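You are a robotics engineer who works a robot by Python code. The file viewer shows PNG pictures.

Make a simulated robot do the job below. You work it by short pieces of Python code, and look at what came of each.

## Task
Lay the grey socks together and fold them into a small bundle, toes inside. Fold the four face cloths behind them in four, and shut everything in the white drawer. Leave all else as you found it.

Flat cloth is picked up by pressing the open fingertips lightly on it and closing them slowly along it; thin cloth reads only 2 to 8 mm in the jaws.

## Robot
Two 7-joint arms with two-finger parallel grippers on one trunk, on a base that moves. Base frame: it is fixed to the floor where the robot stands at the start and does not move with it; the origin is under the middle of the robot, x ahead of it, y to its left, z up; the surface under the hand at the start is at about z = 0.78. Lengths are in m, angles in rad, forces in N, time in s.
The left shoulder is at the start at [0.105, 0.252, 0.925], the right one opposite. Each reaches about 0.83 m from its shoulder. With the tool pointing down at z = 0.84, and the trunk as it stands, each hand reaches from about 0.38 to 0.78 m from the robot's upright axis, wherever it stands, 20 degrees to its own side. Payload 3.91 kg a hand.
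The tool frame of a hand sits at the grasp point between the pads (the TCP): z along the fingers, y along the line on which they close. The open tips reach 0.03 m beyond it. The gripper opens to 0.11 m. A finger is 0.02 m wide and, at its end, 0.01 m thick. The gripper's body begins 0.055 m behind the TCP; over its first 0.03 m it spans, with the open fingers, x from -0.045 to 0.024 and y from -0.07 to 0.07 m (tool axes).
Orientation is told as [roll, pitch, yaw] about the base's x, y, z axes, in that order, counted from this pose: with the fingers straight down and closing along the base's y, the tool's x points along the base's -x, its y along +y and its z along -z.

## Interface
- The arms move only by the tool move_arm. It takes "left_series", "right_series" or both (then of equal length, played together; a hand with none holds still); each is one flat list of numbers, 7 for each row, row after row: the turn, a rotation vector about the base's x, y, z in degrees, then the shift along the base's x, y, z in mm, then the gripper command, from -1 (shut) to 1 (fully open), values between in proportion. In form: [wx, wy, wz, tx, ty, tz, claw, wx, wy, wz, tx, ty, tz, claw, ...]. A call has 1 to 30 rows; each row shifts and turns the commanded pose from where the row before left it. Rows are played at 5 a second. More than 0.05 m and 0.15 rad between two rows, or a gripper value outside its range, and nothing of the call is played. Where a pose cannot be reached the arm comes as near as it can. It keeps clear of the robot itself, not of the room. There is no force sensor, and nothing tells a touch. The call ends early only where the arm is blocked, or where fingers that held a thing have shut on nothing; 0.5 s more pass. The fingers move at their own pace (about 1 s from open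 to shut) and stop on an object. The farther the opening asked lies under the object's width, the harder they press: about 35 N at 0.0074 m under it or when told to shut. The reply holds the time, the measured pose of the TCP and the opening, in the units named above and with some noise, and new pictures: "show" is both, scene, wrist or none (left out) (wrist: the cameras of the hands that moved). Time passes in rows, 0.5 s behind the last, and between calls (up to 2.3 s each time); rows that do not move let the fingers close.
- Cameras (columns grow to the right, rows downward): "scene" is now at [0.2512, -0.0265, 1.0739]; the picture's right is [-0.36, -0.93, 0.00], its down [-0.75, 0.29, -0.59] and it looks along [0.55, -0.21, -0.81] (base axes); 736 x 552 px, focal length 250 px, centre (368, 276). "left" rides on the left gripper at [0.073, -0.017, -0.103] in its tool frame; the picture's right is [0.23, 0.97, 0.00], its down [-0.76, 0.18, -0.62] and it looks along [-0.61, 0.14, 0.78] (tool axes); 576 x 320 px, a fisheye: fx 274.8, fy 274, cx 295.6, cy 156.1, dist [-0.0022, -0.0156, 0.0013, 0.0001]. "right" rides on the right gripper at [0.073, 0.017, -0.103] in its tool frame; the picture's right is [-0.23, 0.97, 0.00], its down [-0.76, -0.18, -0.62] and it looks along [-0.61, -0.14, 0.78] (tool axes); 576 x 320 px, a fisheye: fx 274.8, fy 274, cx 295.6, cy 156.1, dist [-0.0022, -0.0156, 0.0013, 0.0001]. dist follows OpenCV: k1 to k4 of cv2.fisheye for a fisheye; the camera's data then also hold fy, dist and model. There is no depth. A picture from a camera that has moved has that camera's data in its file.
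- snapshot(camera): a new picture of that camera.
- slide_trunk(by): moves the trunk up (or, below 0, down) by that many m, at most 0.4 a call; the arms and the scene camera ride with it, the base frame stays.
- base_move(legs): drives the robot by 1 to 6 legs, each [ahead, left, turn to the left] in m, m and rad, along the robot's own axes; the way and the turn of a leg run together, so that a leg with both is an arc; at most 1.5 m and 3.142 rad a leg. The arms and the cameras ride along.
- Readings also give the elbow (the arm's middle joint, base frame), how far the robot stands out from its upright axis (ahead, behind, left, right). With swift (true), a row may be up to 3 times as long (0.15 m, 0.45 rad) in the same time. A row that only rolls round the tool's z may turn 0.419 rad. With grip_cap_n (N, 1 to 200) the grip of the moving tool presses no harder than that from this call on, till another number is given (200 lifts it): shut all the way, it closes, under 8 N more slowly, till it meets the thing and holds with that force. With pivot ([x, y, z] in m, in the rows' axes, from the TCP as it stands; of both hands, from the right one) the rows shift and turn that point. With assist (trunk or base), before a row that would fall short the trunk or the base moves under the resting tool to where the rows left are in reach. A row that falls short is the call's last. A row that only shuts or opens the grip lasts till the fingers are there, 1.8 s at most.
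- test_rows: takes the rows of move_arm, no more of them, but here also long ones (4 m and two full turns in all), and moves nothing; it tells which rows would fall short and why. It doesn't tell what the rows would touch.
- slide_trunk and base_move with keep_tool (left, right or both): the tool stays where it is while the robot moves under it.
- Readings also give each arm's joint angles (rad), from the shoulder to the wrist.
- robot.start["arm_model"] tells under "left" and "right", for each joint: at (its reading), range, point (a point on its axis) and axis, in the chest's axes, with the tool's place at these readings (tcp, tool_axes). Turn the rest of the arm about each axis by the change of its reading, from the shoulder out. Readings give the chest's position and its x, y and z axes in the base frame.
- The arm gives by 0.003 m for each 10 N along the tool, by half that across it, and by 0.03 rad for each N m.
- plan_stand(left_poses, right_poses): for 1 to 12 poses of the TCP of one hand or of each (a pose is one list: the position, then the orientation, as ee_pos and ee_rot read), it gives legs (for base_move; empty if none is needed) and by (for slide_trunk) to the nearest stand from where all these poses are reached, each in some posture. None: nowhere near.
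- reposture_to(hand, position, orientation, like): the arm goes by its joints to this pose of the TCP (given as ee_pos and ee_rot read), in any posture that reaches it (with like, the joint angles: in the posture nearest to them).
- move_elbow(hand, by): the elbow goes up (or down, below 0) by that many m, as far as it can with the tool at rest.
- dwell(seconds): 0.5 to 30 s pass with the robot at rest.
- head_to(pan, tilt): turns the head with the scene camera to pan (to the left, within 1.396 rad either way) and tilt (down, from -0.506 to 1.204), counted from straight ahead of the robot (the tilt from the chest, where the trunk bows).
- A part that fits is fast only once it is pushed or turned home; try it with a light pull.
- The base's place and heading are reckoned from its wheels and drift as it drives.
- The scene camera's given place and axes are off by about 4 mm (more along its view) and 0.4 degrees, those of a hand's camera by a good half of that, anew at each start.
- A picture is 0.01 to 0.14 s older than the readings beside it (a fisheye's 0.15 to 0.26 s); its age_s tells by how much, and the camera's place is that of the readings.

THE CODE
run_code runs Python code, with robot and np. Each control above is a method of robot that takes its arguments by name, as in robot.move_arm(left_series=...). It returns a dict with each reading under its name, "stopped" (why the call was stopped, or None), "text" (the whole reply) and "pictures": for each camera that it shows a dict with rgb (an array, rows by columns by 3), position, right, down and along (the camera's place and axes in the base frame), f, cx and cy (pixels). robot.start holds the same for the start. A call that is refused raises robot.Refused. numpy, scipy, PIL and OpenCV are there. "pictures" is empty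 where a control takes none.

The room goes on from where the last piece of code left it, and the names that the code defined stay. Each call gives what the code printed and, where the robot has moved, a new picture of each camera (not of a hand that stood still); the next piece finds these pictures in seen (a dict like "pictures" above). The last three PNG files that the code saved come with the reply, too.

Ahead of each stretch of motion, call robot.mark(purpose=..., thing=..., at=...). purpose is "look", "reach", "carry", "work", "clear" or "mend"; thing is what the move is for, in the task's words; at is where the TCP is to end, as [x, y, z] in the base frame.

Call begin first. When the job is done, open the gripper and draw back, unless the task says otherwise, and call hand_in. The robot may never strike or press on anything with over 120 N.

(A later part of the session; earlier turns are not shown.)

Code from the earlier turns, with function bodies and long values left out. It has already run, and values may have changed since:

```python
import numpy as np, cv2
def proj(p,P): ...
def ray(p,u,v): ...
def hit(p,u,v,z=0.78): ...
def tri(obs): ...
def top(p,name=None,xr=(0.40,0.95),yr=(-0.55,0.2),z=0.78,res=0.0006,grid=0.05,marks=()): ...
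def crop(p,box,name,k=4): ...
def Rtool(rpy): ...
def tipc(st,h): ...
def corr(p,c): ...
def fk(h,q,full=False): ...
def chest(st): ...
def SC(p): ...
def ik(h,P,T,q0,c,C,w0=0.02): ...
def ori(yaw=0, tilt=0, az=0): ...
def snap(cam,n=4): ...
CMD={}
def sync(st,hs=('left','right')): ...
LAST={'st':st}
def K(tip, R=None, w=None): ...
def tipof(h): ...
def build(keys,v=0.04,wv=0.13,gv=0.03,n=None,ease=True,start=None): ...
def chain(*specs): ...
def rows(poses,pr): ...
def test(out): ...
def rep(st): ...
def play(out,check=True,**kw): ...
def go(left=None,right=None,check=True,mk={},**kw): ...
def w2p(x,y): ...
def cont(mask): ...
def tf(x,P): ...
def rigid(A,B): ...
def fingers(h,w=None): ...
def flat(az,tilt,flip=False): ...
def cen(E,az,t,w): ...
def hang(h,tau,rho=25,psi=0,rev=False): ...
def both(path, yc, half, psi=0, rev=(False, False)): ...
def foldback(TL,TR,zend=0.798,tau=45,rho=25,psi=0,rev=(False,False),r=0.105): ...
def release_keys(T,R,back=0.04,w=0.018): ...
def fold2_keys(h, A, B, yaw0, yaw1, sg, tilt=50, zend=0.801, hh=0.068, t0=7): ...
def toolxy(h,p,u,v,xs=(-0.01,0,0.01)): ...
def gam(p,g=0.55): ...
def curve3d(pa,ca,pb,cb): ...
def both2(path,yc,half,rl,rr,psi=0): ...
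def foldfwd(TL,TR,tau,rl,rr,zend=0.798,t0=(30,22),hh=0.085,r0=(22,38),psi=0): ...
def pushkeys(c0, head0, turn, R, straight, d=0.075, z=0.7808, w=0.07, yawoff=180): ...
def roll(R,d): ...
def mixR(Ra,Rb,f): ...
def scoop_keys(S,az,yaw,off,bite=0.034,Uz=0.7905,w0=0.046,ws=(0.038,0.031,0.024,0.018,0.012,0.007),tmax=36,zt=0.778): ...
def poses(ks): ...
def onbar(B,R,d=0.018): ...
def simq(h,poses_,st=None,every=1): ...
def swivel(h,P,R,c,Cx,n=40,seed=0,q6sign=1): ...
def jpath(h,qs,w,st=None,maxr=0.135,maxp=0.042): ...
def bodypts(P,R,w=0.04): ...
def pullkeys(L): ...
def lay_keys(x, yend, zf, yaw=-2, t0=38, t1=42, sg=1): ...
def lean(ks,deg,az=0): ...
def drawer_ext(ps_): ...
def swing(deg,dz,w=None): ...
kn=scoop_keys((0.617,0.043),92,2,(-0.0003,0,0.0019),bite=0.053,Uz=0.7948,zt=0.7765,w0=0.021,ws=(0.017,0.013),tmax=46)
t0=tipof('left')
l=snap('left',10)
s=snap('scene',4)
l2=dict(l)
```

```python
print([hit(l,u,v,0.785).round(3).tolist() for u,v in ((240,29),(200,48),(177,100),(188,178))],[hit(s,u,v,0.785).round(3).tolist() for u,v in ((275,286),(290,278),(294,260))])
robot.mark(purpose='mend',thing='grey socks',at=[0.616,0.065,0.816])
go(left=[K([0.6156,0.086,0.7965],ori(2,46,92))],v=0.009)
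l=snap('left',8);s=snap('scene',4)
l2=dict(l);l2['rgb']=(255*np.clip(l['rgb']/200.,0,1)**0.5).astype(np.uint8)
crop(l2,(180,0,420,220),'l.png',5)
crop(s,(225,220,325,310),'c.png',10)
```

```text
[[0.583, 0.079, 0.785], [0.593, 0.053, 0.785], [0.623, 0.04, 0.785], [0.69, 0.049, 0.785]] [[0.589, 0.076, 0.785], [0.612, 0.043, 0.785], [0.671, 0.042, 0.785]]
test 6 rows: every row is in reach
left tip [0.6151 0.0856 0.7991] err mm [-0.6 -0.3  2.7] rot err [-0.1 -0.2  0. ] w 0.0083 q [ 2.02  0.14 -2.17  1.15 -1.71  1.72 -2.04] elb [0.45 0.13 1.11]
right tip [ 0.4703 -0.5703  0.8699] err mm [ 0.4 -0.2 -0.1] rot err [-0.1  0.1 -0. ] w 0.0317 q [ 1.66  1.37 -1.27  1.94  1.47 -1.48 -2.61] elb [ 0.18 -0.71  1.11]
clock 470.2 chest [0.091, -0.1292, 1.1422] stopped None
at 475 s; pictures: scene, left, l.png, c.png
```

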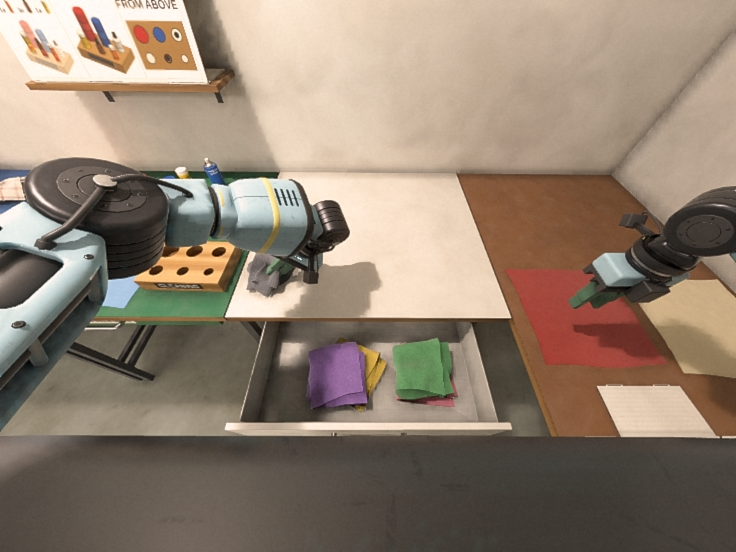

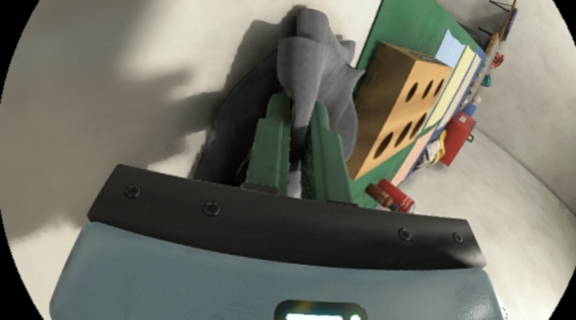

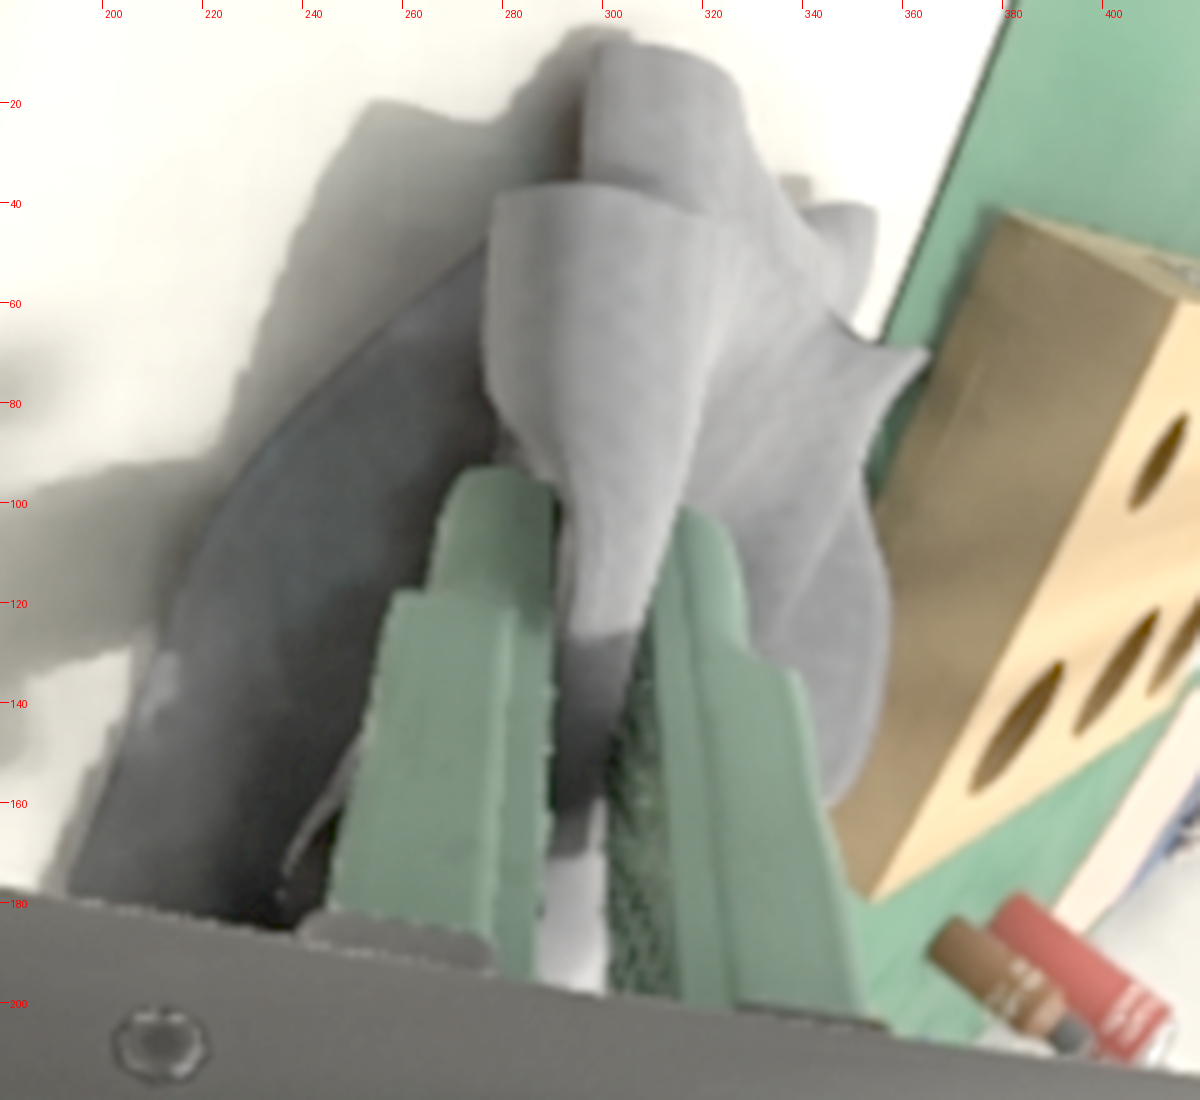

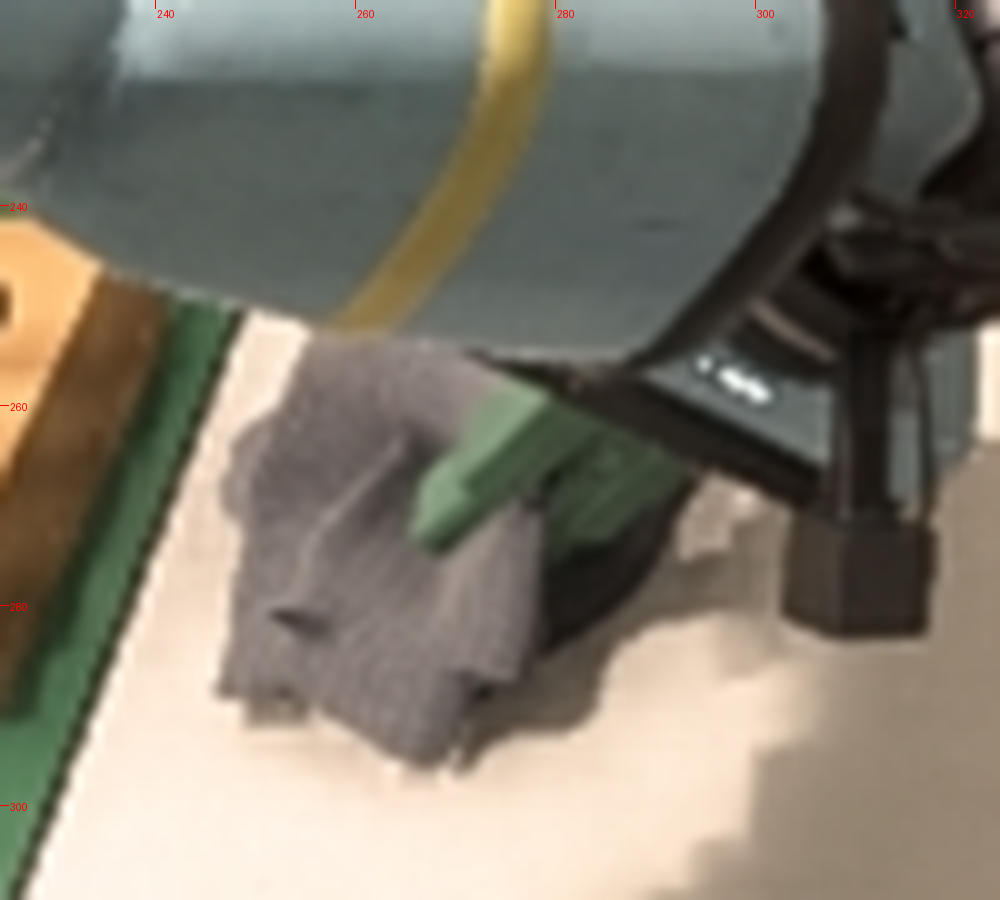

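```python
robot.mark(purpose='mend',thing='grey socks',at=[0.615,0.08,0.875])
go(left=[K([0.615,0.078,0.804],ori(2,44,92),0.026),K([0.615,0.062,0.817],ori(2,32,92),0.05),K([0.612,0.068,0.842],ori(2,18,92),0.075),K([0.608,0.084,0.85],ori(2,5,92),0.10)],v=0.012,gv=0.012)
l=snap('left',8);s=snap('scene',6)
l2=dict(l);l2['rgb']=(255*(l['rgb']/255.)**0.55).astype(np.uint8)
crop(l2,(160,0,480,220),'l.png',4)
top(l2,'d.png',xr=(0.52,0.72),yr=(-0.01,0.19),z=0.79,res=0.00025,grid=0.02)
crop(s,(225,230,325,310),'c.png',10)
```

```text
test 10 rows: every row is in reach
left tip [0.6077 0.0837 0.8526] err mm [-0.4 -0.4  2.6] rot err [ 0.1 -0.1 -0.1] w 0.0998 q [ 2.14  0.63 -1.9   1.56 -1.54  1.37 -2.16] elb [0.41 0.28 1.15]
right tip [ 0.4702 -0.5704  0.8698] err mm [ 0.3 -0.3 -0.2] rot err [-0.1  0.1 -0.1] w 0.0317 q [ 1.66  1.37 -1.27  1.94  1.47 -1.48 -2.61] elb [ 0.18 -0.71  1.11]
clock 478.2 chest [0.0909, -0.1293, 1.1426] stopped None
at 478 s; pictures: scene, left, l.png, d.png, c.png
```

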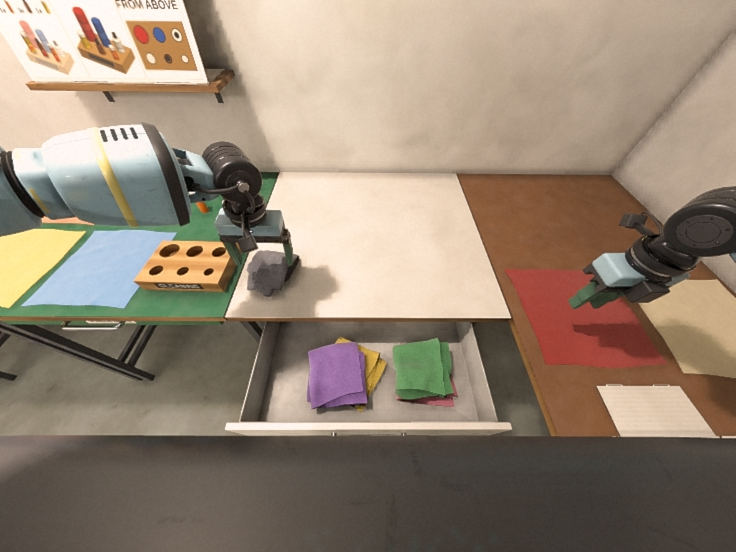

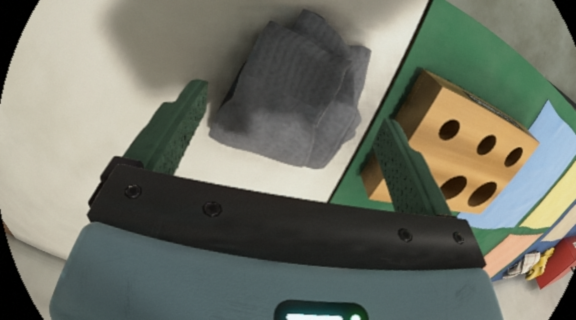

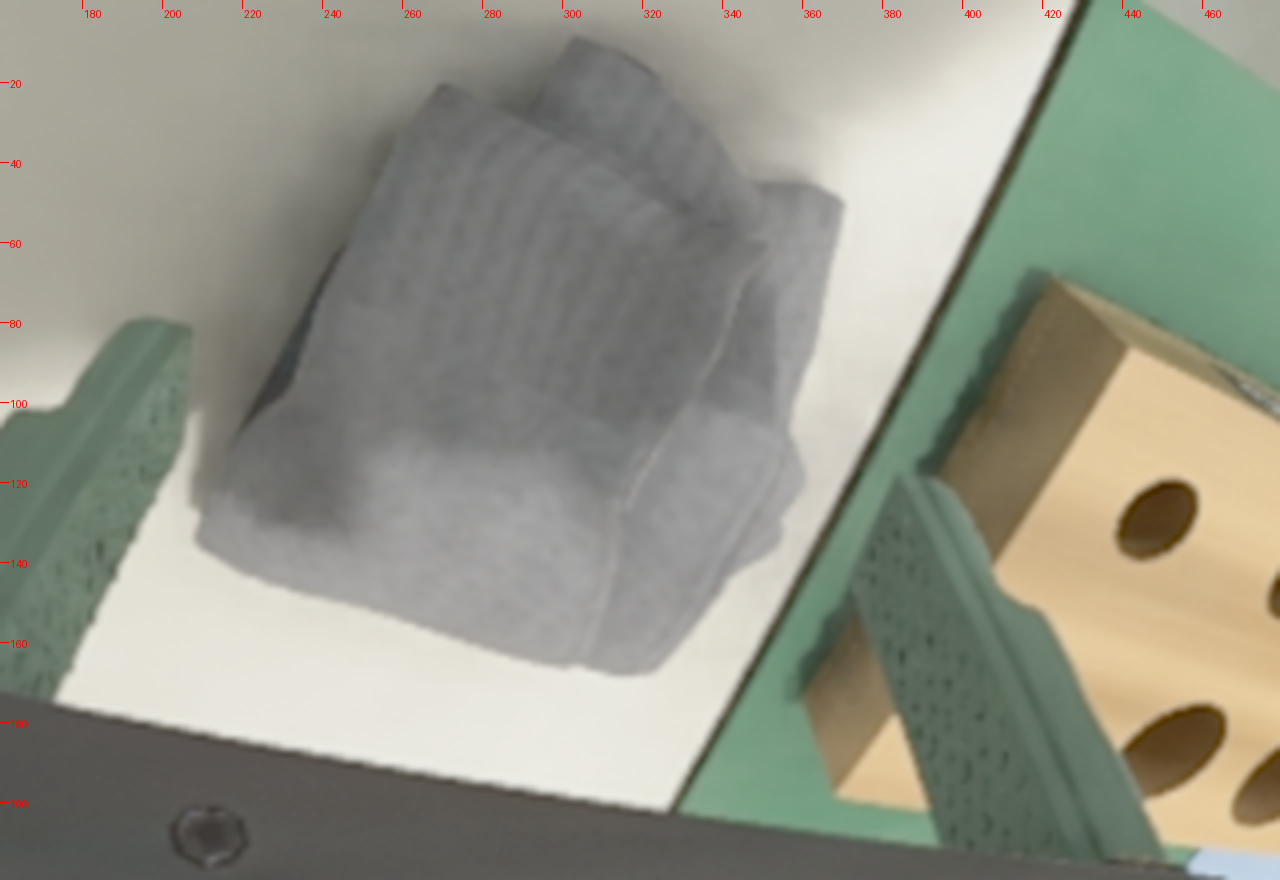

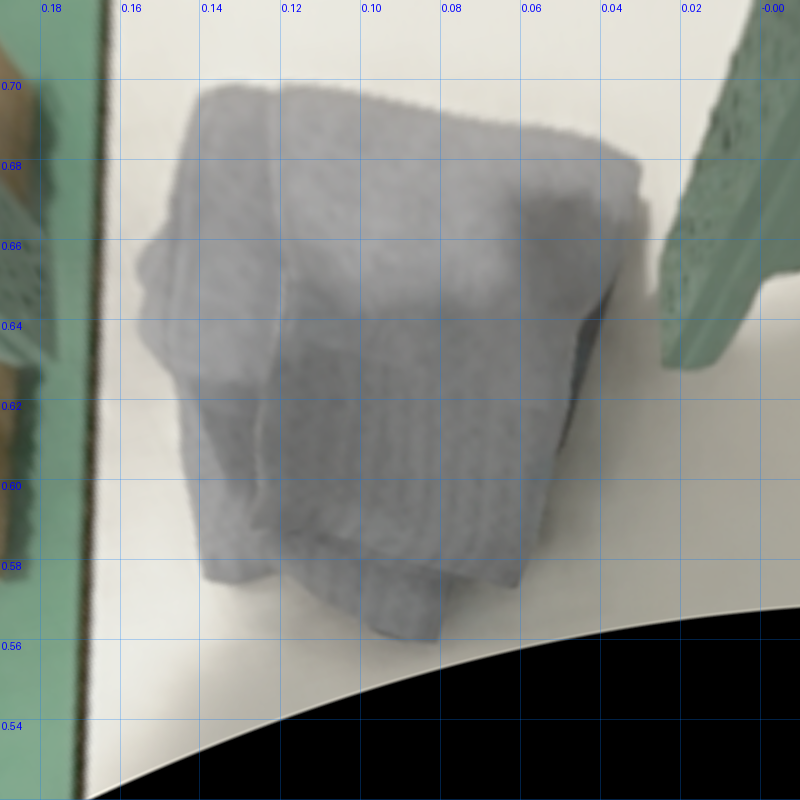

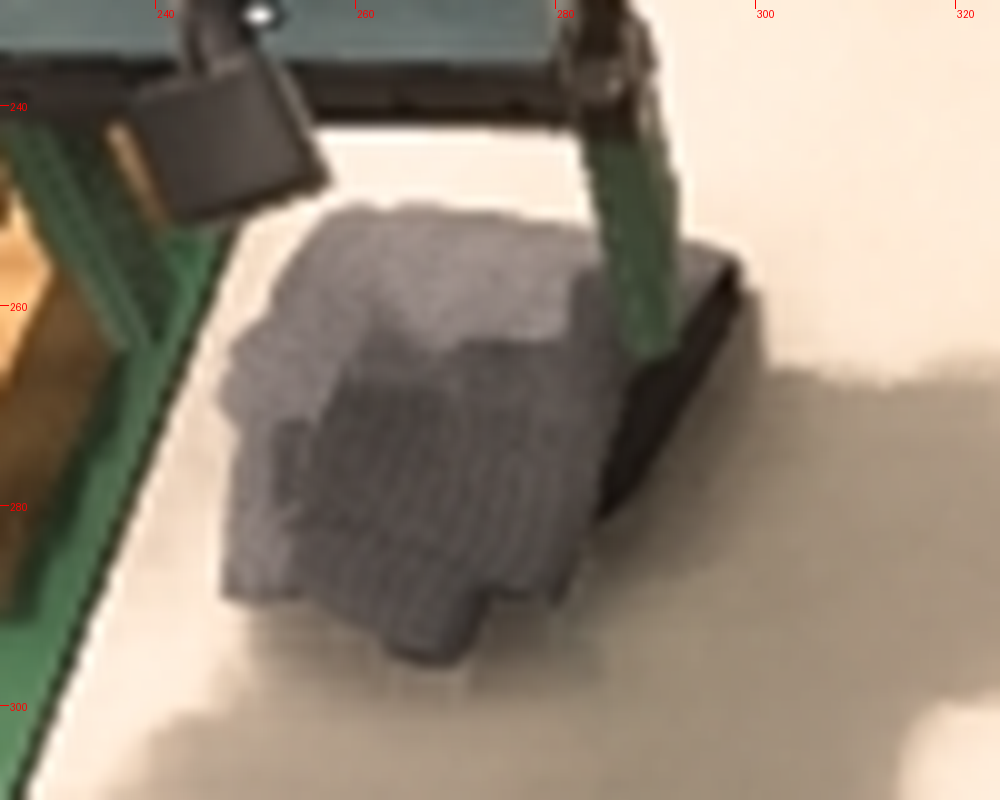

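```python
print('block',[hit(l,u,v,0.777).round(3).tolist() for u,v in ((424,69),(390,122),(361,173))])
print('right edge',[hit(l,u,v,0.781).round(3).tolist() for u,v in ((243,63),(232,85),(220,106),(208,135))])
print('left edge',[hit(l,u,v,z).round(3).tolist() for u,v,z in ((370,50,0.782),(363,88,0.785),(357,107,0.79),(360,119,0.795),(355,135,0.79),(325,166,0.80))])
print(tri([(l,360,119),(s,246.3,268.5)]),tri([(l,370,50),(s,246.7,289)]),tri([(l,208,135),(s,298.3,255.5)]),tri([(l,270,20.5),(s,280.5,290)]))
l_b=l;s_b=s
```

```text
block [[0.578, 0.201, 0.777], [0.639, 0.193, 0.777], [0.707, 0.191, 0.777]]
right edge [[0.612, 0.049, 0.781], [0.632, 0.044, 0.781], [0.654, 0.036, 0.781], [0.686, 0.029, 0.781]]
left edge [[0.577, 0.142, 0.782], [0.609, 0.148, 0.785], [0.626, 0.147, 0.79], [0.634, 0.152, 0.795], [0.653, 0.157, 0.79], [0.686, 0.137, 0.8]]
(array([0.62595855, 0.14471432, 0.80946603]), [array([0.7, 0.2]), array([0.3, 0. ])]) (array([0.57400614, 0.13568078, 0.7967304 ]), [array([0.3, 0.1]), array([ 0.1, -0. ])]) (array([0.67769515, 0.02957588, 0.79344918]), [array([-0.5,  1.2]), array([-0.1,  0.4])]) (array([0.57441247, 0.06033738, 0.78736849]), [array([-1.6,  0.7]), array([-0.5,  0.3])])
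at 478 s; pictures: none, as the robot has not moved
```

```python
Rg=ori(-10,0,0)
robot.mark(purpose='mend',thing='grey socks',at=[0.624,0.098,0.806])
go(left=[K([0.621,0.097,0.826],ori(-8,1,92),0.11),K([0.624,0.0985,0.80],Rg,0.11),K([0.624,0.0985,0.7757],Rg,0.11)],v=[0.02,0.014,0.009])
l=snap('left',8);s=snap('scene',4)
l2=dict(l);l2['rgb']=(255*(l['rgb']/255.)**0.55).astype(np.uint8)
crop(l2,(130,0,470,220),'l.png',4)
crop(s,(225,230,325,310),'c.png',10)
```

```text
test 8 rows: every row is in reach
left tip [0.624  0.099  0.7801] err mm [-0.1  0.4  4.4] rot err [ 0.1 -0.1  0.1] w 0.1088 q [ 1.98  0.64 -1.89  1.42 -1.57  1.21 -2.49] elb [0.41 0.29 1.11]
right tip [ 0.47   -0.5704  0.8701] err mm [-0.  -0.3  0.1] rot err [-0.1 -0.  -0. ] w 0.0317 q [ 1.66  1.37 -1.27  1.94  1.47 -1.48 -2.61] elb [ 0.18 -0.71  1.11]
clock 480.0 chest [0.0902, -0.1294, 1.1427] stopped None
at 480 s; pictures: scene, left, l.png, c.png
```

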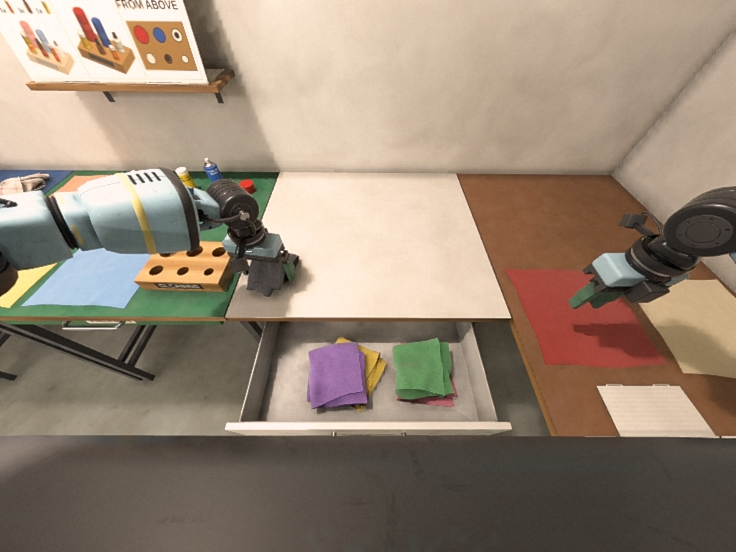

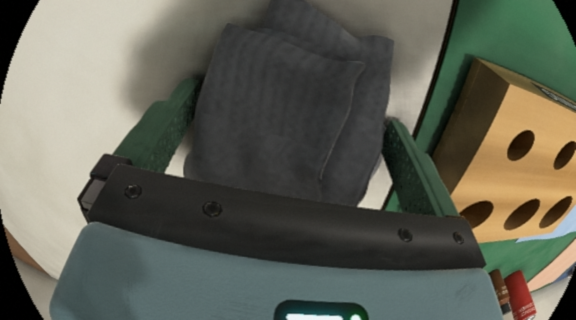

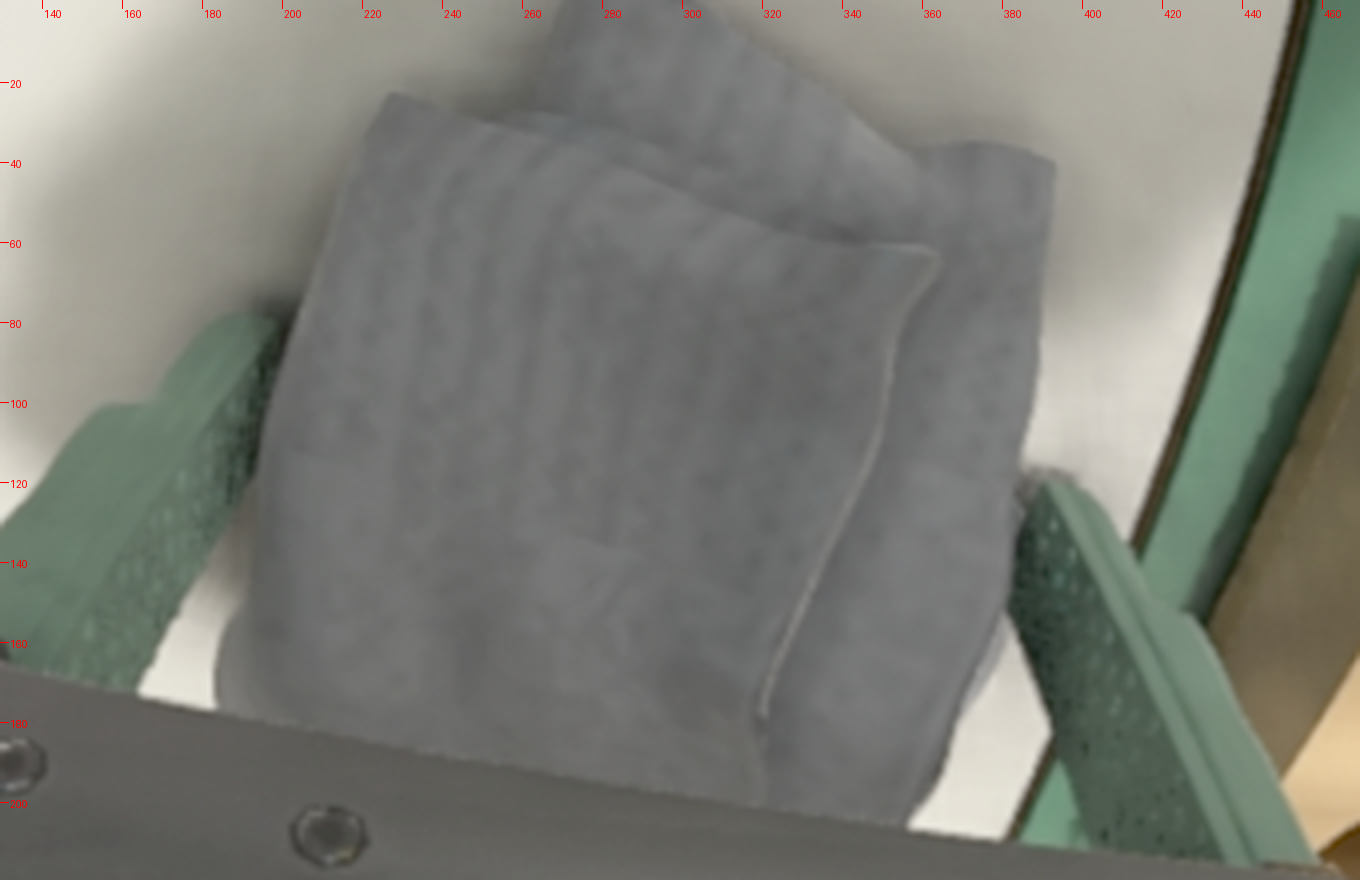

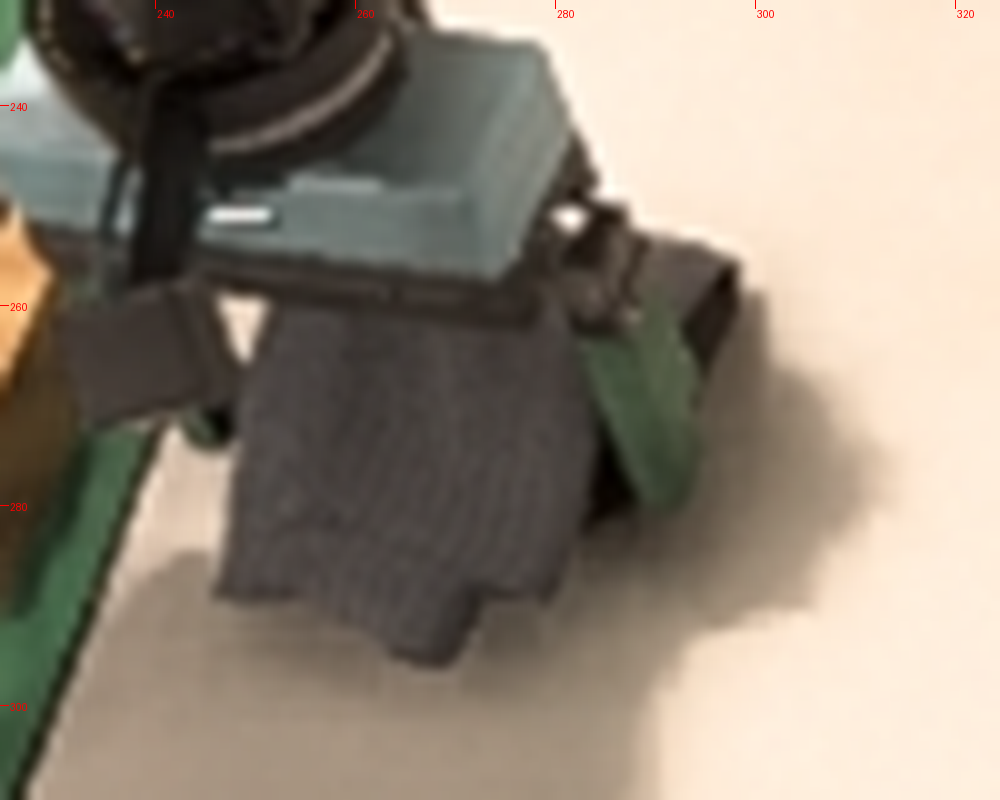

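```python
robot.mark(purpose='mend',thing='grey socks',at=[0.624,0.098,0.807])
go(left=[K([0.624,0.0985,0.7768],Rg,0.10),K([0.624,0.0985,0.7768],Rg,0.058)],gv=0.008)
l=snap('left',8);s=snap('scene',4)
l2=dict(l);l2['rgb']=(255*(l['rgb']/255.)**0.5).astype(np.uint8)
crop(l2,(130,0,470,220),'l.png',4)
crop(s,(225,230,325,310),'c.png',10)
```

```text
test 8 rows: every row is in reach
left tip [0.6244 0.0989 0.78  ] err mm [0.3 0.3 3.2] rot err [ 0.3 -0.2  0.1] w 0.0576 q [ 1.98  0.64 -1.89  1.42 -1.57  1.22 -2.49] elb [0.41 0.29 1.11]
right tip [ 0.4702 -0.5703  0.8699] err mm [ 0.2 -0.2 -0.1] rot err [-0.1 -0.  -0. ] w 0.0317 q [ 1.66  1.37 -1.27  1.94  1.47 -1.48 -2.61] elb [ 0.18 -0.71  1.11]
clock 484.4 chest [0.0904, -0.1293, 1.1426] stopped None
at 484 s; pictures: scene, left, l.png, c.png
```

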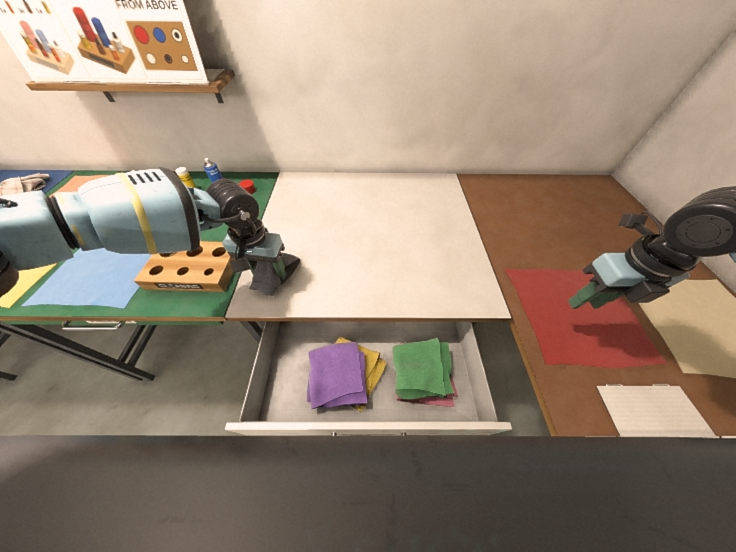

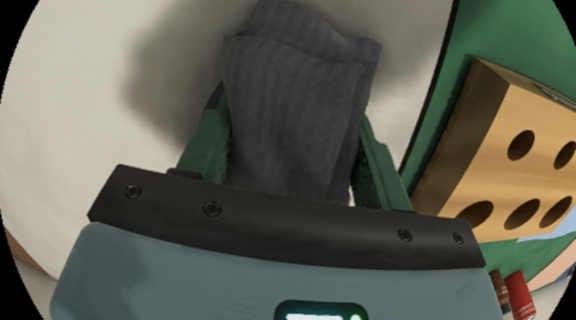

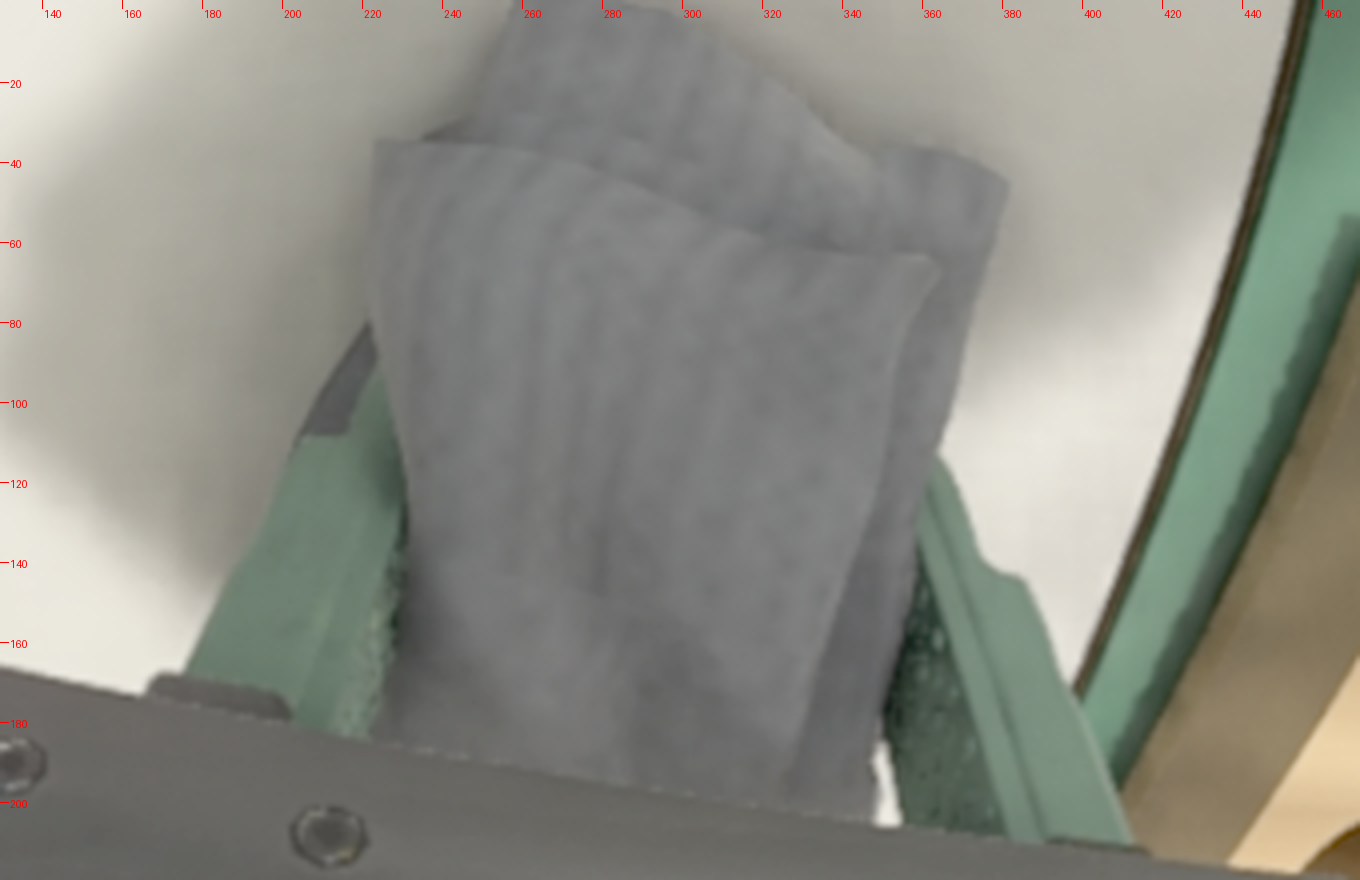

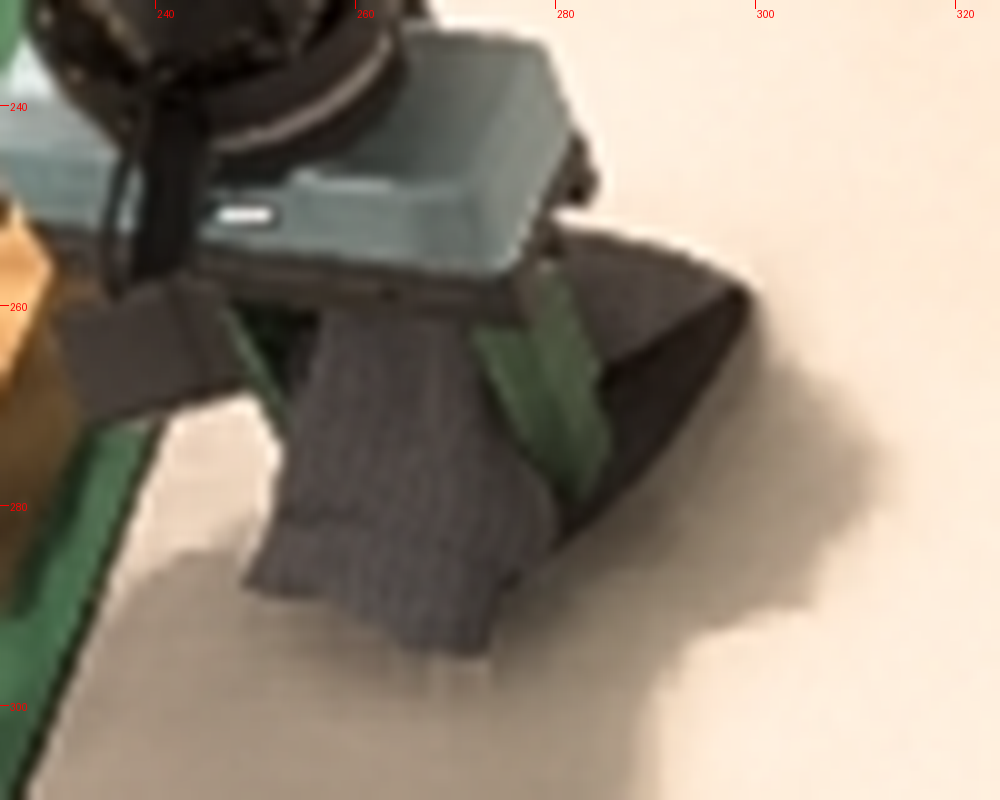

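```python
l=snap('left',16);s=snap('scene',16)
for z in (0.781,0.79): print(z,[hit(l,u,v,z).round(3).tolist() for u,v in ((222,80),(212,94),(204,110))],[hit(s,u,v,z).round(3).tolist() for u,v in ((279,285),(287,277),(293,269),(299,259))])
print('before',[hit(s_b,u,v,0.781).round(3).tolist() for u,v in ((284.5,281.5),(290,273),(295,264),(298.5,256))])
P_,R_,w_=CMD['left'];tp=np.array(LAST['st']['left_ee_pos'])+0.03*R_[:,2]
pts=[tp+R_@np.array([x,y,0]) for x,y in ((0.01,-0.029),(-0.01,-0.029),(-0.01,-0.039),(0.01,-0.039))]
print(np.round(pts,3),proj(s,np.array(pts)).round(1),proj(l,np.array(pts)).round(1))
l2=dict(l);l2['rgb']=(255*np.clip(l['rgb']/130.,0,1)**0.6).astype(np.uint8)
crop(l2,(170,50,270,150),'l.png',9)
s2=dict(s);s2['rgb']=(255*np.clip(s['rgb']/150.,0,1)**0.6).astype(np.uint8)
crop(s2,(260,245,310,300),'c.png',18)
```

```text
0.781 [[0.605, 0.059, 0.781], [0.614, 0.053, 0.781], [0.624, 0.047, 0.781]] [[0.594, 0.068, 0.781], [0.618, 0.053, 0.781], [0.644, 0.041, 0.781], [0.678, 0.03, 0.781]]
0.79 [[0.601, 0.062, 0.79], [0.609, 0.056, 0.79], [0.619, 0.05, 0.79]] [[0.588, 0.065, 0.79], [0.612, 0.049, 0.79], [0.637, 0.038, 0.79], [0.67, 0.027, 0.79]]
before [[0.605, 0.056, 0.781], [0.631, 0.047, 0.781], [0.661, 0.038, 0.781], [0.688, 0.033, 0.781]]
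[[0.609 0.072 0.78 ]
 [0.629 0.069 0.78 ]
 [0.627 0.059 0.78 ]
 [0.608 0.062 0.78 ]] [[278.8 280.3]
 [281.5 274. ]
 [285.3 274.5]
 [282.6 280.8]] [[246.5  86.6]
 [241.7 118.2]
 [224.5 115.1]
 [228.1  83.4]]
at 484 s; pictures: l.png, c.png
```

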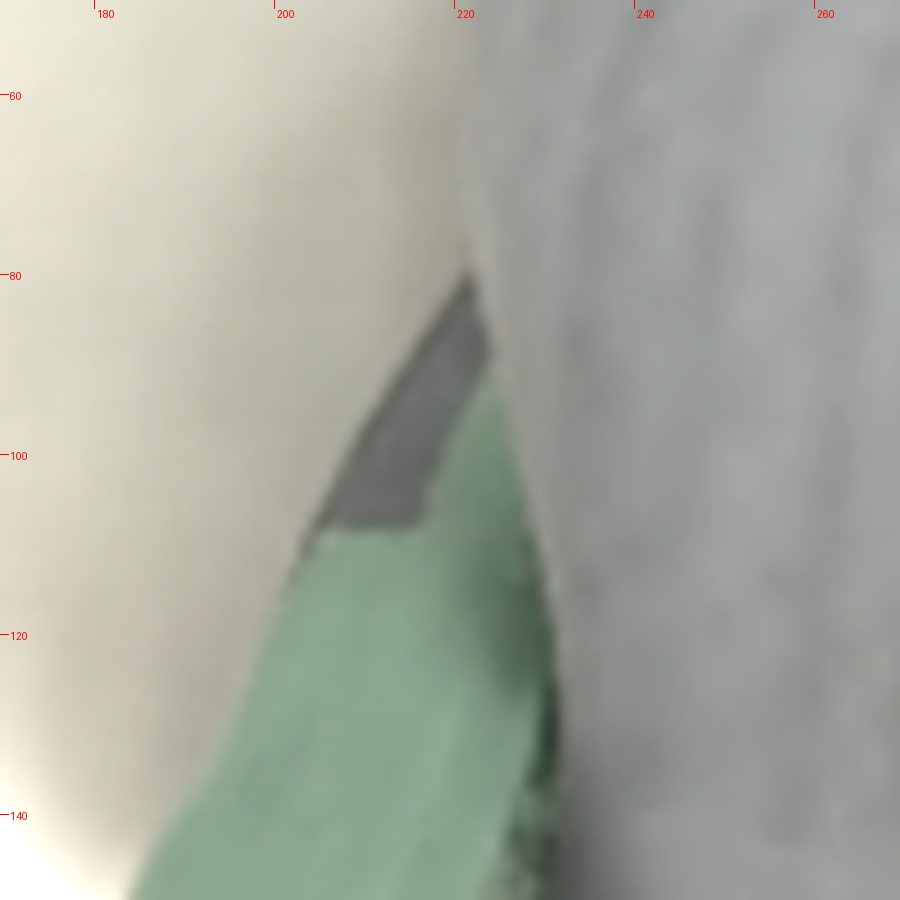

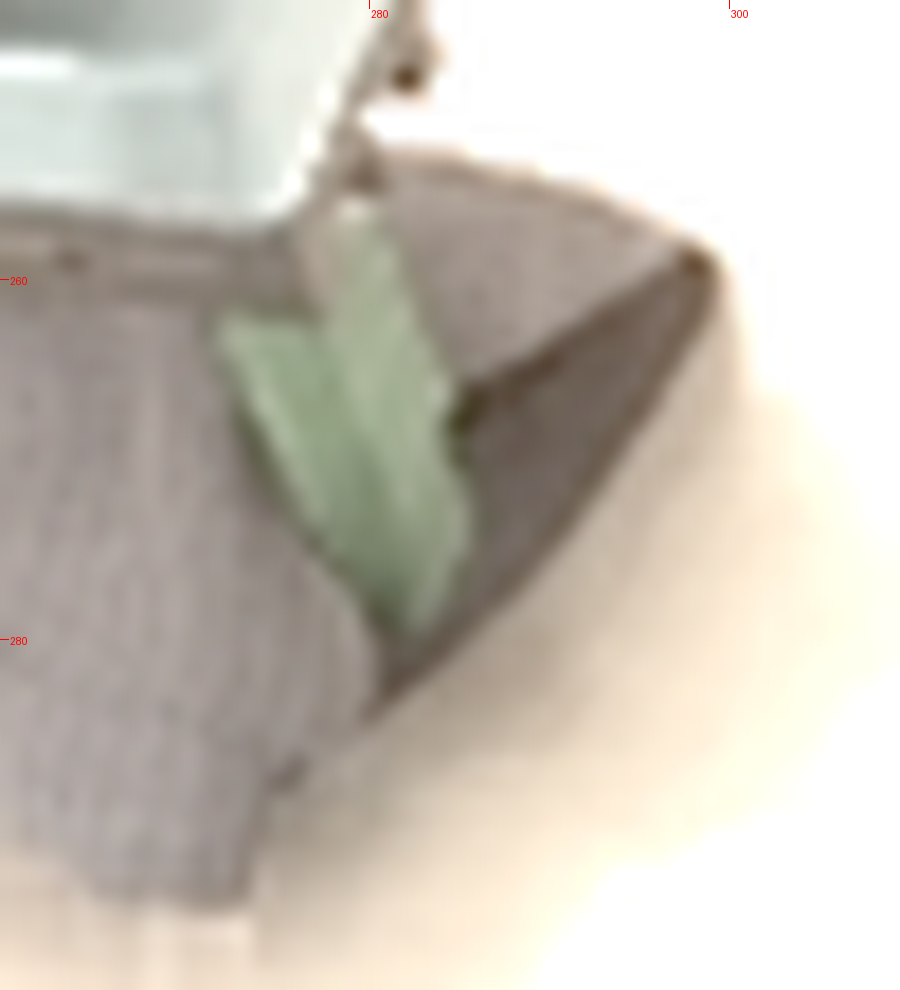

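```python
Rg2=ori(-10,2.2,80)
go(left=[K([0.6243,0.1,0.7752],Rg2,0.058)],v=0.002)
go(left=[K([0.6248,0.103,0.7752],ori(-10,2.8,80),0.036)],gv=0.006)
l=snap('left',8);s=snap('scene',8)
l2=dict(l);l2['rgb']=(255*(l['rgb']/255.)**0.5).astype(np.uint8)
crop(l2,(150,0,450,220),'l.png',4)
s2=dict(s);s2['rgb']=(255*np.clip(s['rgb']/170.,0,1)**0.6).astype(np.uint8)
crop(s2,(235,240,315,305),'c.png',12)
print([hit(s,u,v,0.781).round(3).tolist() for u,v in ((280,280),)])
```

```text
test 2 rows: every row is in reach
left tip [0.6238 0.0988 0.7799] err mm [-0.5 -1.1  4.7] rot err [-0.3 -0.1  0.1] w 0.0576 q [ 1.99  0.62 -1.9   1.42 -1.59  1.23 -2.47] elb [0.41 0.28 1.11]
right tip [ 0.4699 -0.5704  0.87  ] err mm [-0.1 -0.3  0. ] rot err [-0.1 -0.  -0. ] w 0.0317 q [ 1.66  1.37 -1.27  1.94  1.47 -1.48 -2.61] elb [ 0.18 -0.71  1.11]
clock 485.1 chest [0.0901, -0.1294, 1.1427] stopped None
test 5 rows: every row is in reach
left tip [0.6246 0.1011 0.78  ] err mm [-0.3 -1.7  4.8] rot err [-0.6 -0.2  0. ] w 0.0358 q [ 1.99  0.63 -1.9   1.42 -1.6   1.23 -2.47] elb [0.41 0.28 1.11]
right tip [ 0.47   -0.5705  0.8699] err mm [-0.  -0.4 -0.1] rot err [-0.1 -0.  -0. ] w 0.0317 q [ 1.66  1.37 -1.27  1.94  1.47 -1.48 -2.61] elb [ 0.18 -0.71  1.11]
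clock 486.2 chest [0.0902, -0.1295, 1.1426] stopped None
[[0.609, 0.068, 0.781]]
at 486 s; pictures: scene, left, l.png, c.png
```

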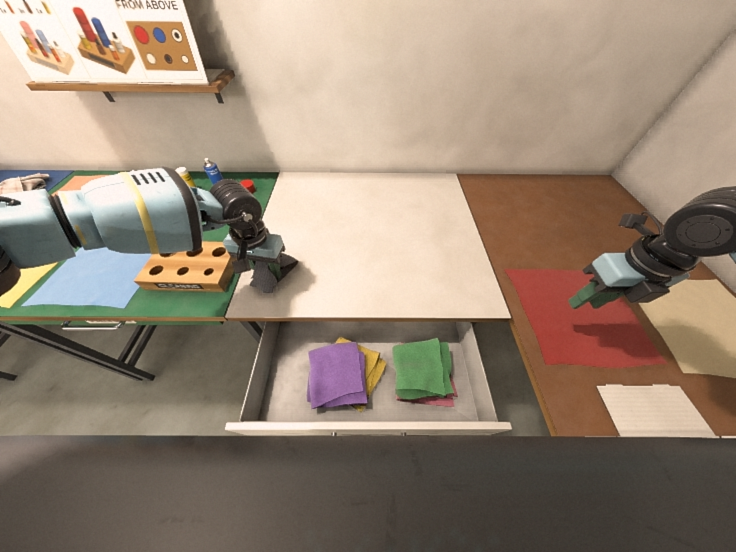

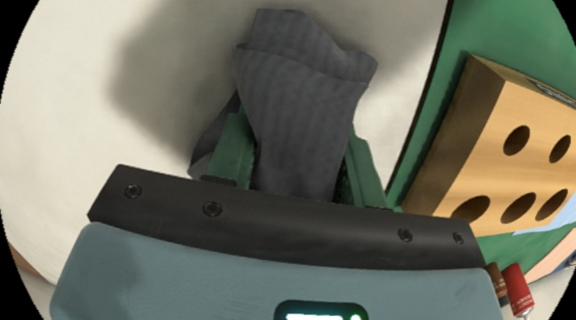

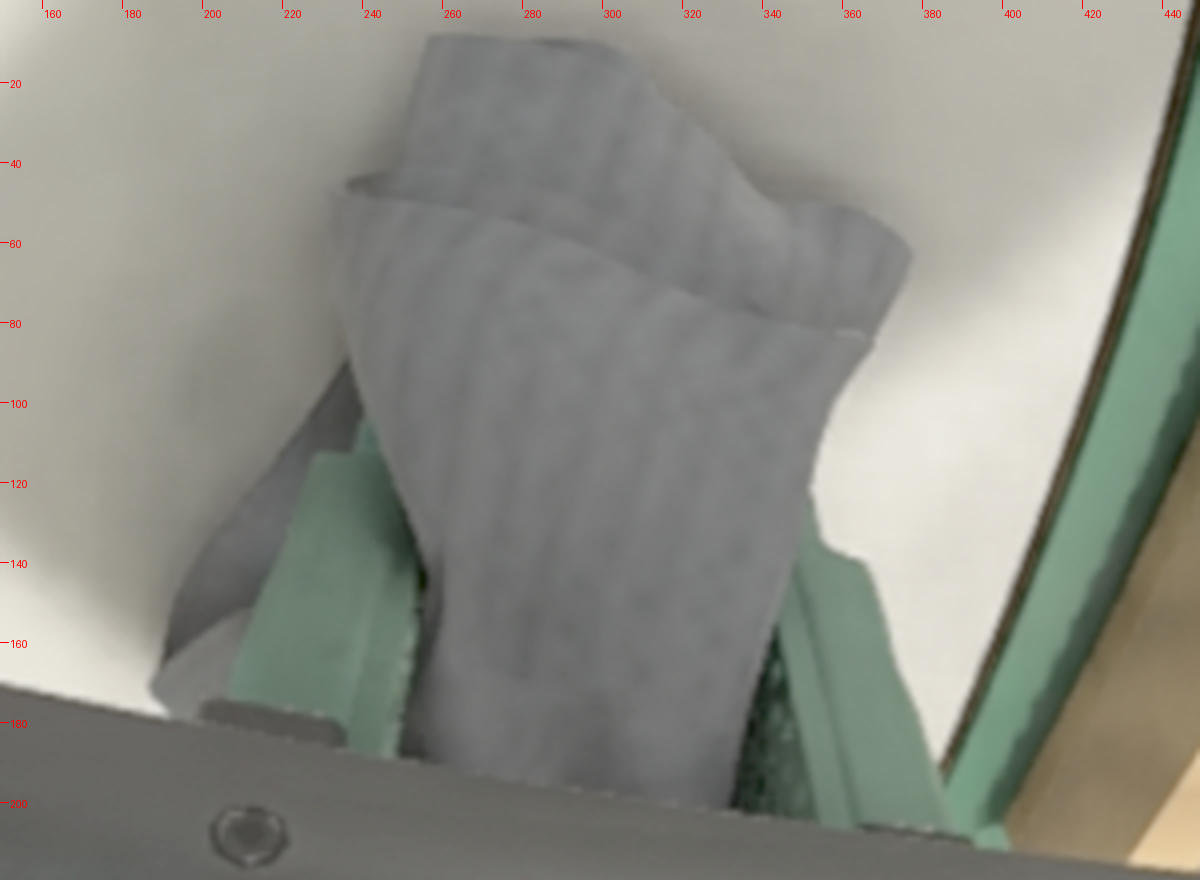

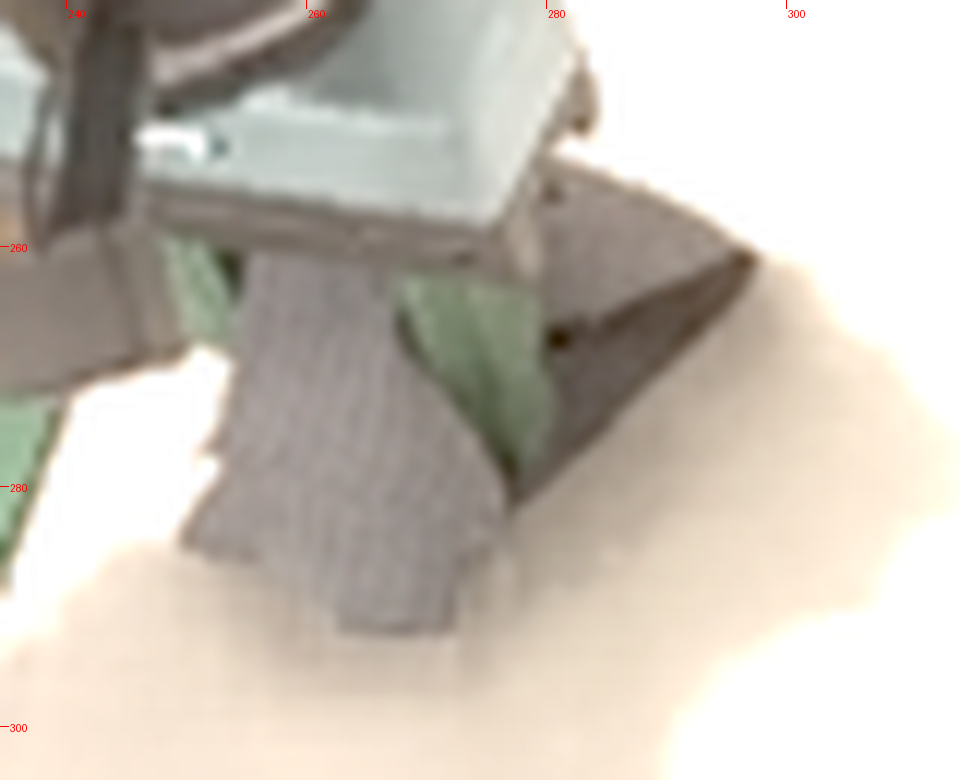

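```python
R3=ori(-10,2.8,80)
kk=[K([0.625,0.104,0.7754],R3,0.029),K([0.625,0.1045,0.7756],R3,0.022),K([0.625,0.105,0.776],R3,0.015),K([0.625,0.105,0.776],R3,0.0)]
play({'left':poses(kk)},grip_cap_n=15)
l=snap('left',8);s=snap('scene',8)
l2=dict(l);l2['rgb']=(255*(l['rgb']/255.)**0.5).astype(np.uint8)
crop(l2,(150,0,450,220),'l.png',4)
s2=dict(s);s2['rgb']=(255*np.clip(s['rgb']/170.,0,1)**0.6).astype(np.uint8)
crop(s2,(235,240,315,305),'c.png',12)
```

```text
test 4 rows: every row is in reach
left tip [0.625  0.1043 0.7807] err mm [ 0.1 -0.6  4.7] rot err [-0.2  0.   0.1] w 0.0208 q [ 2.01  0.62 -1.93  1.42 -1.58  1.22 -2.47] elb [0.41 0.29 1.11]
right tip [ 0.4701 -0.5704  0.87  ] err mm [ 0.1 -0.3  0. ] rot err [-0.1 -0.  -0. ] w 0.0317 q [ 1.66  1.37 -1.26  1.94  1.47 -1.48 -2.61] elb [ 0.18 -0.7   1.1 ]
clock 488.8 chest [0.0905, -0.129, 1.1412] stopped None
at 492 s; pictures: scene, left, l.png, c.png
```

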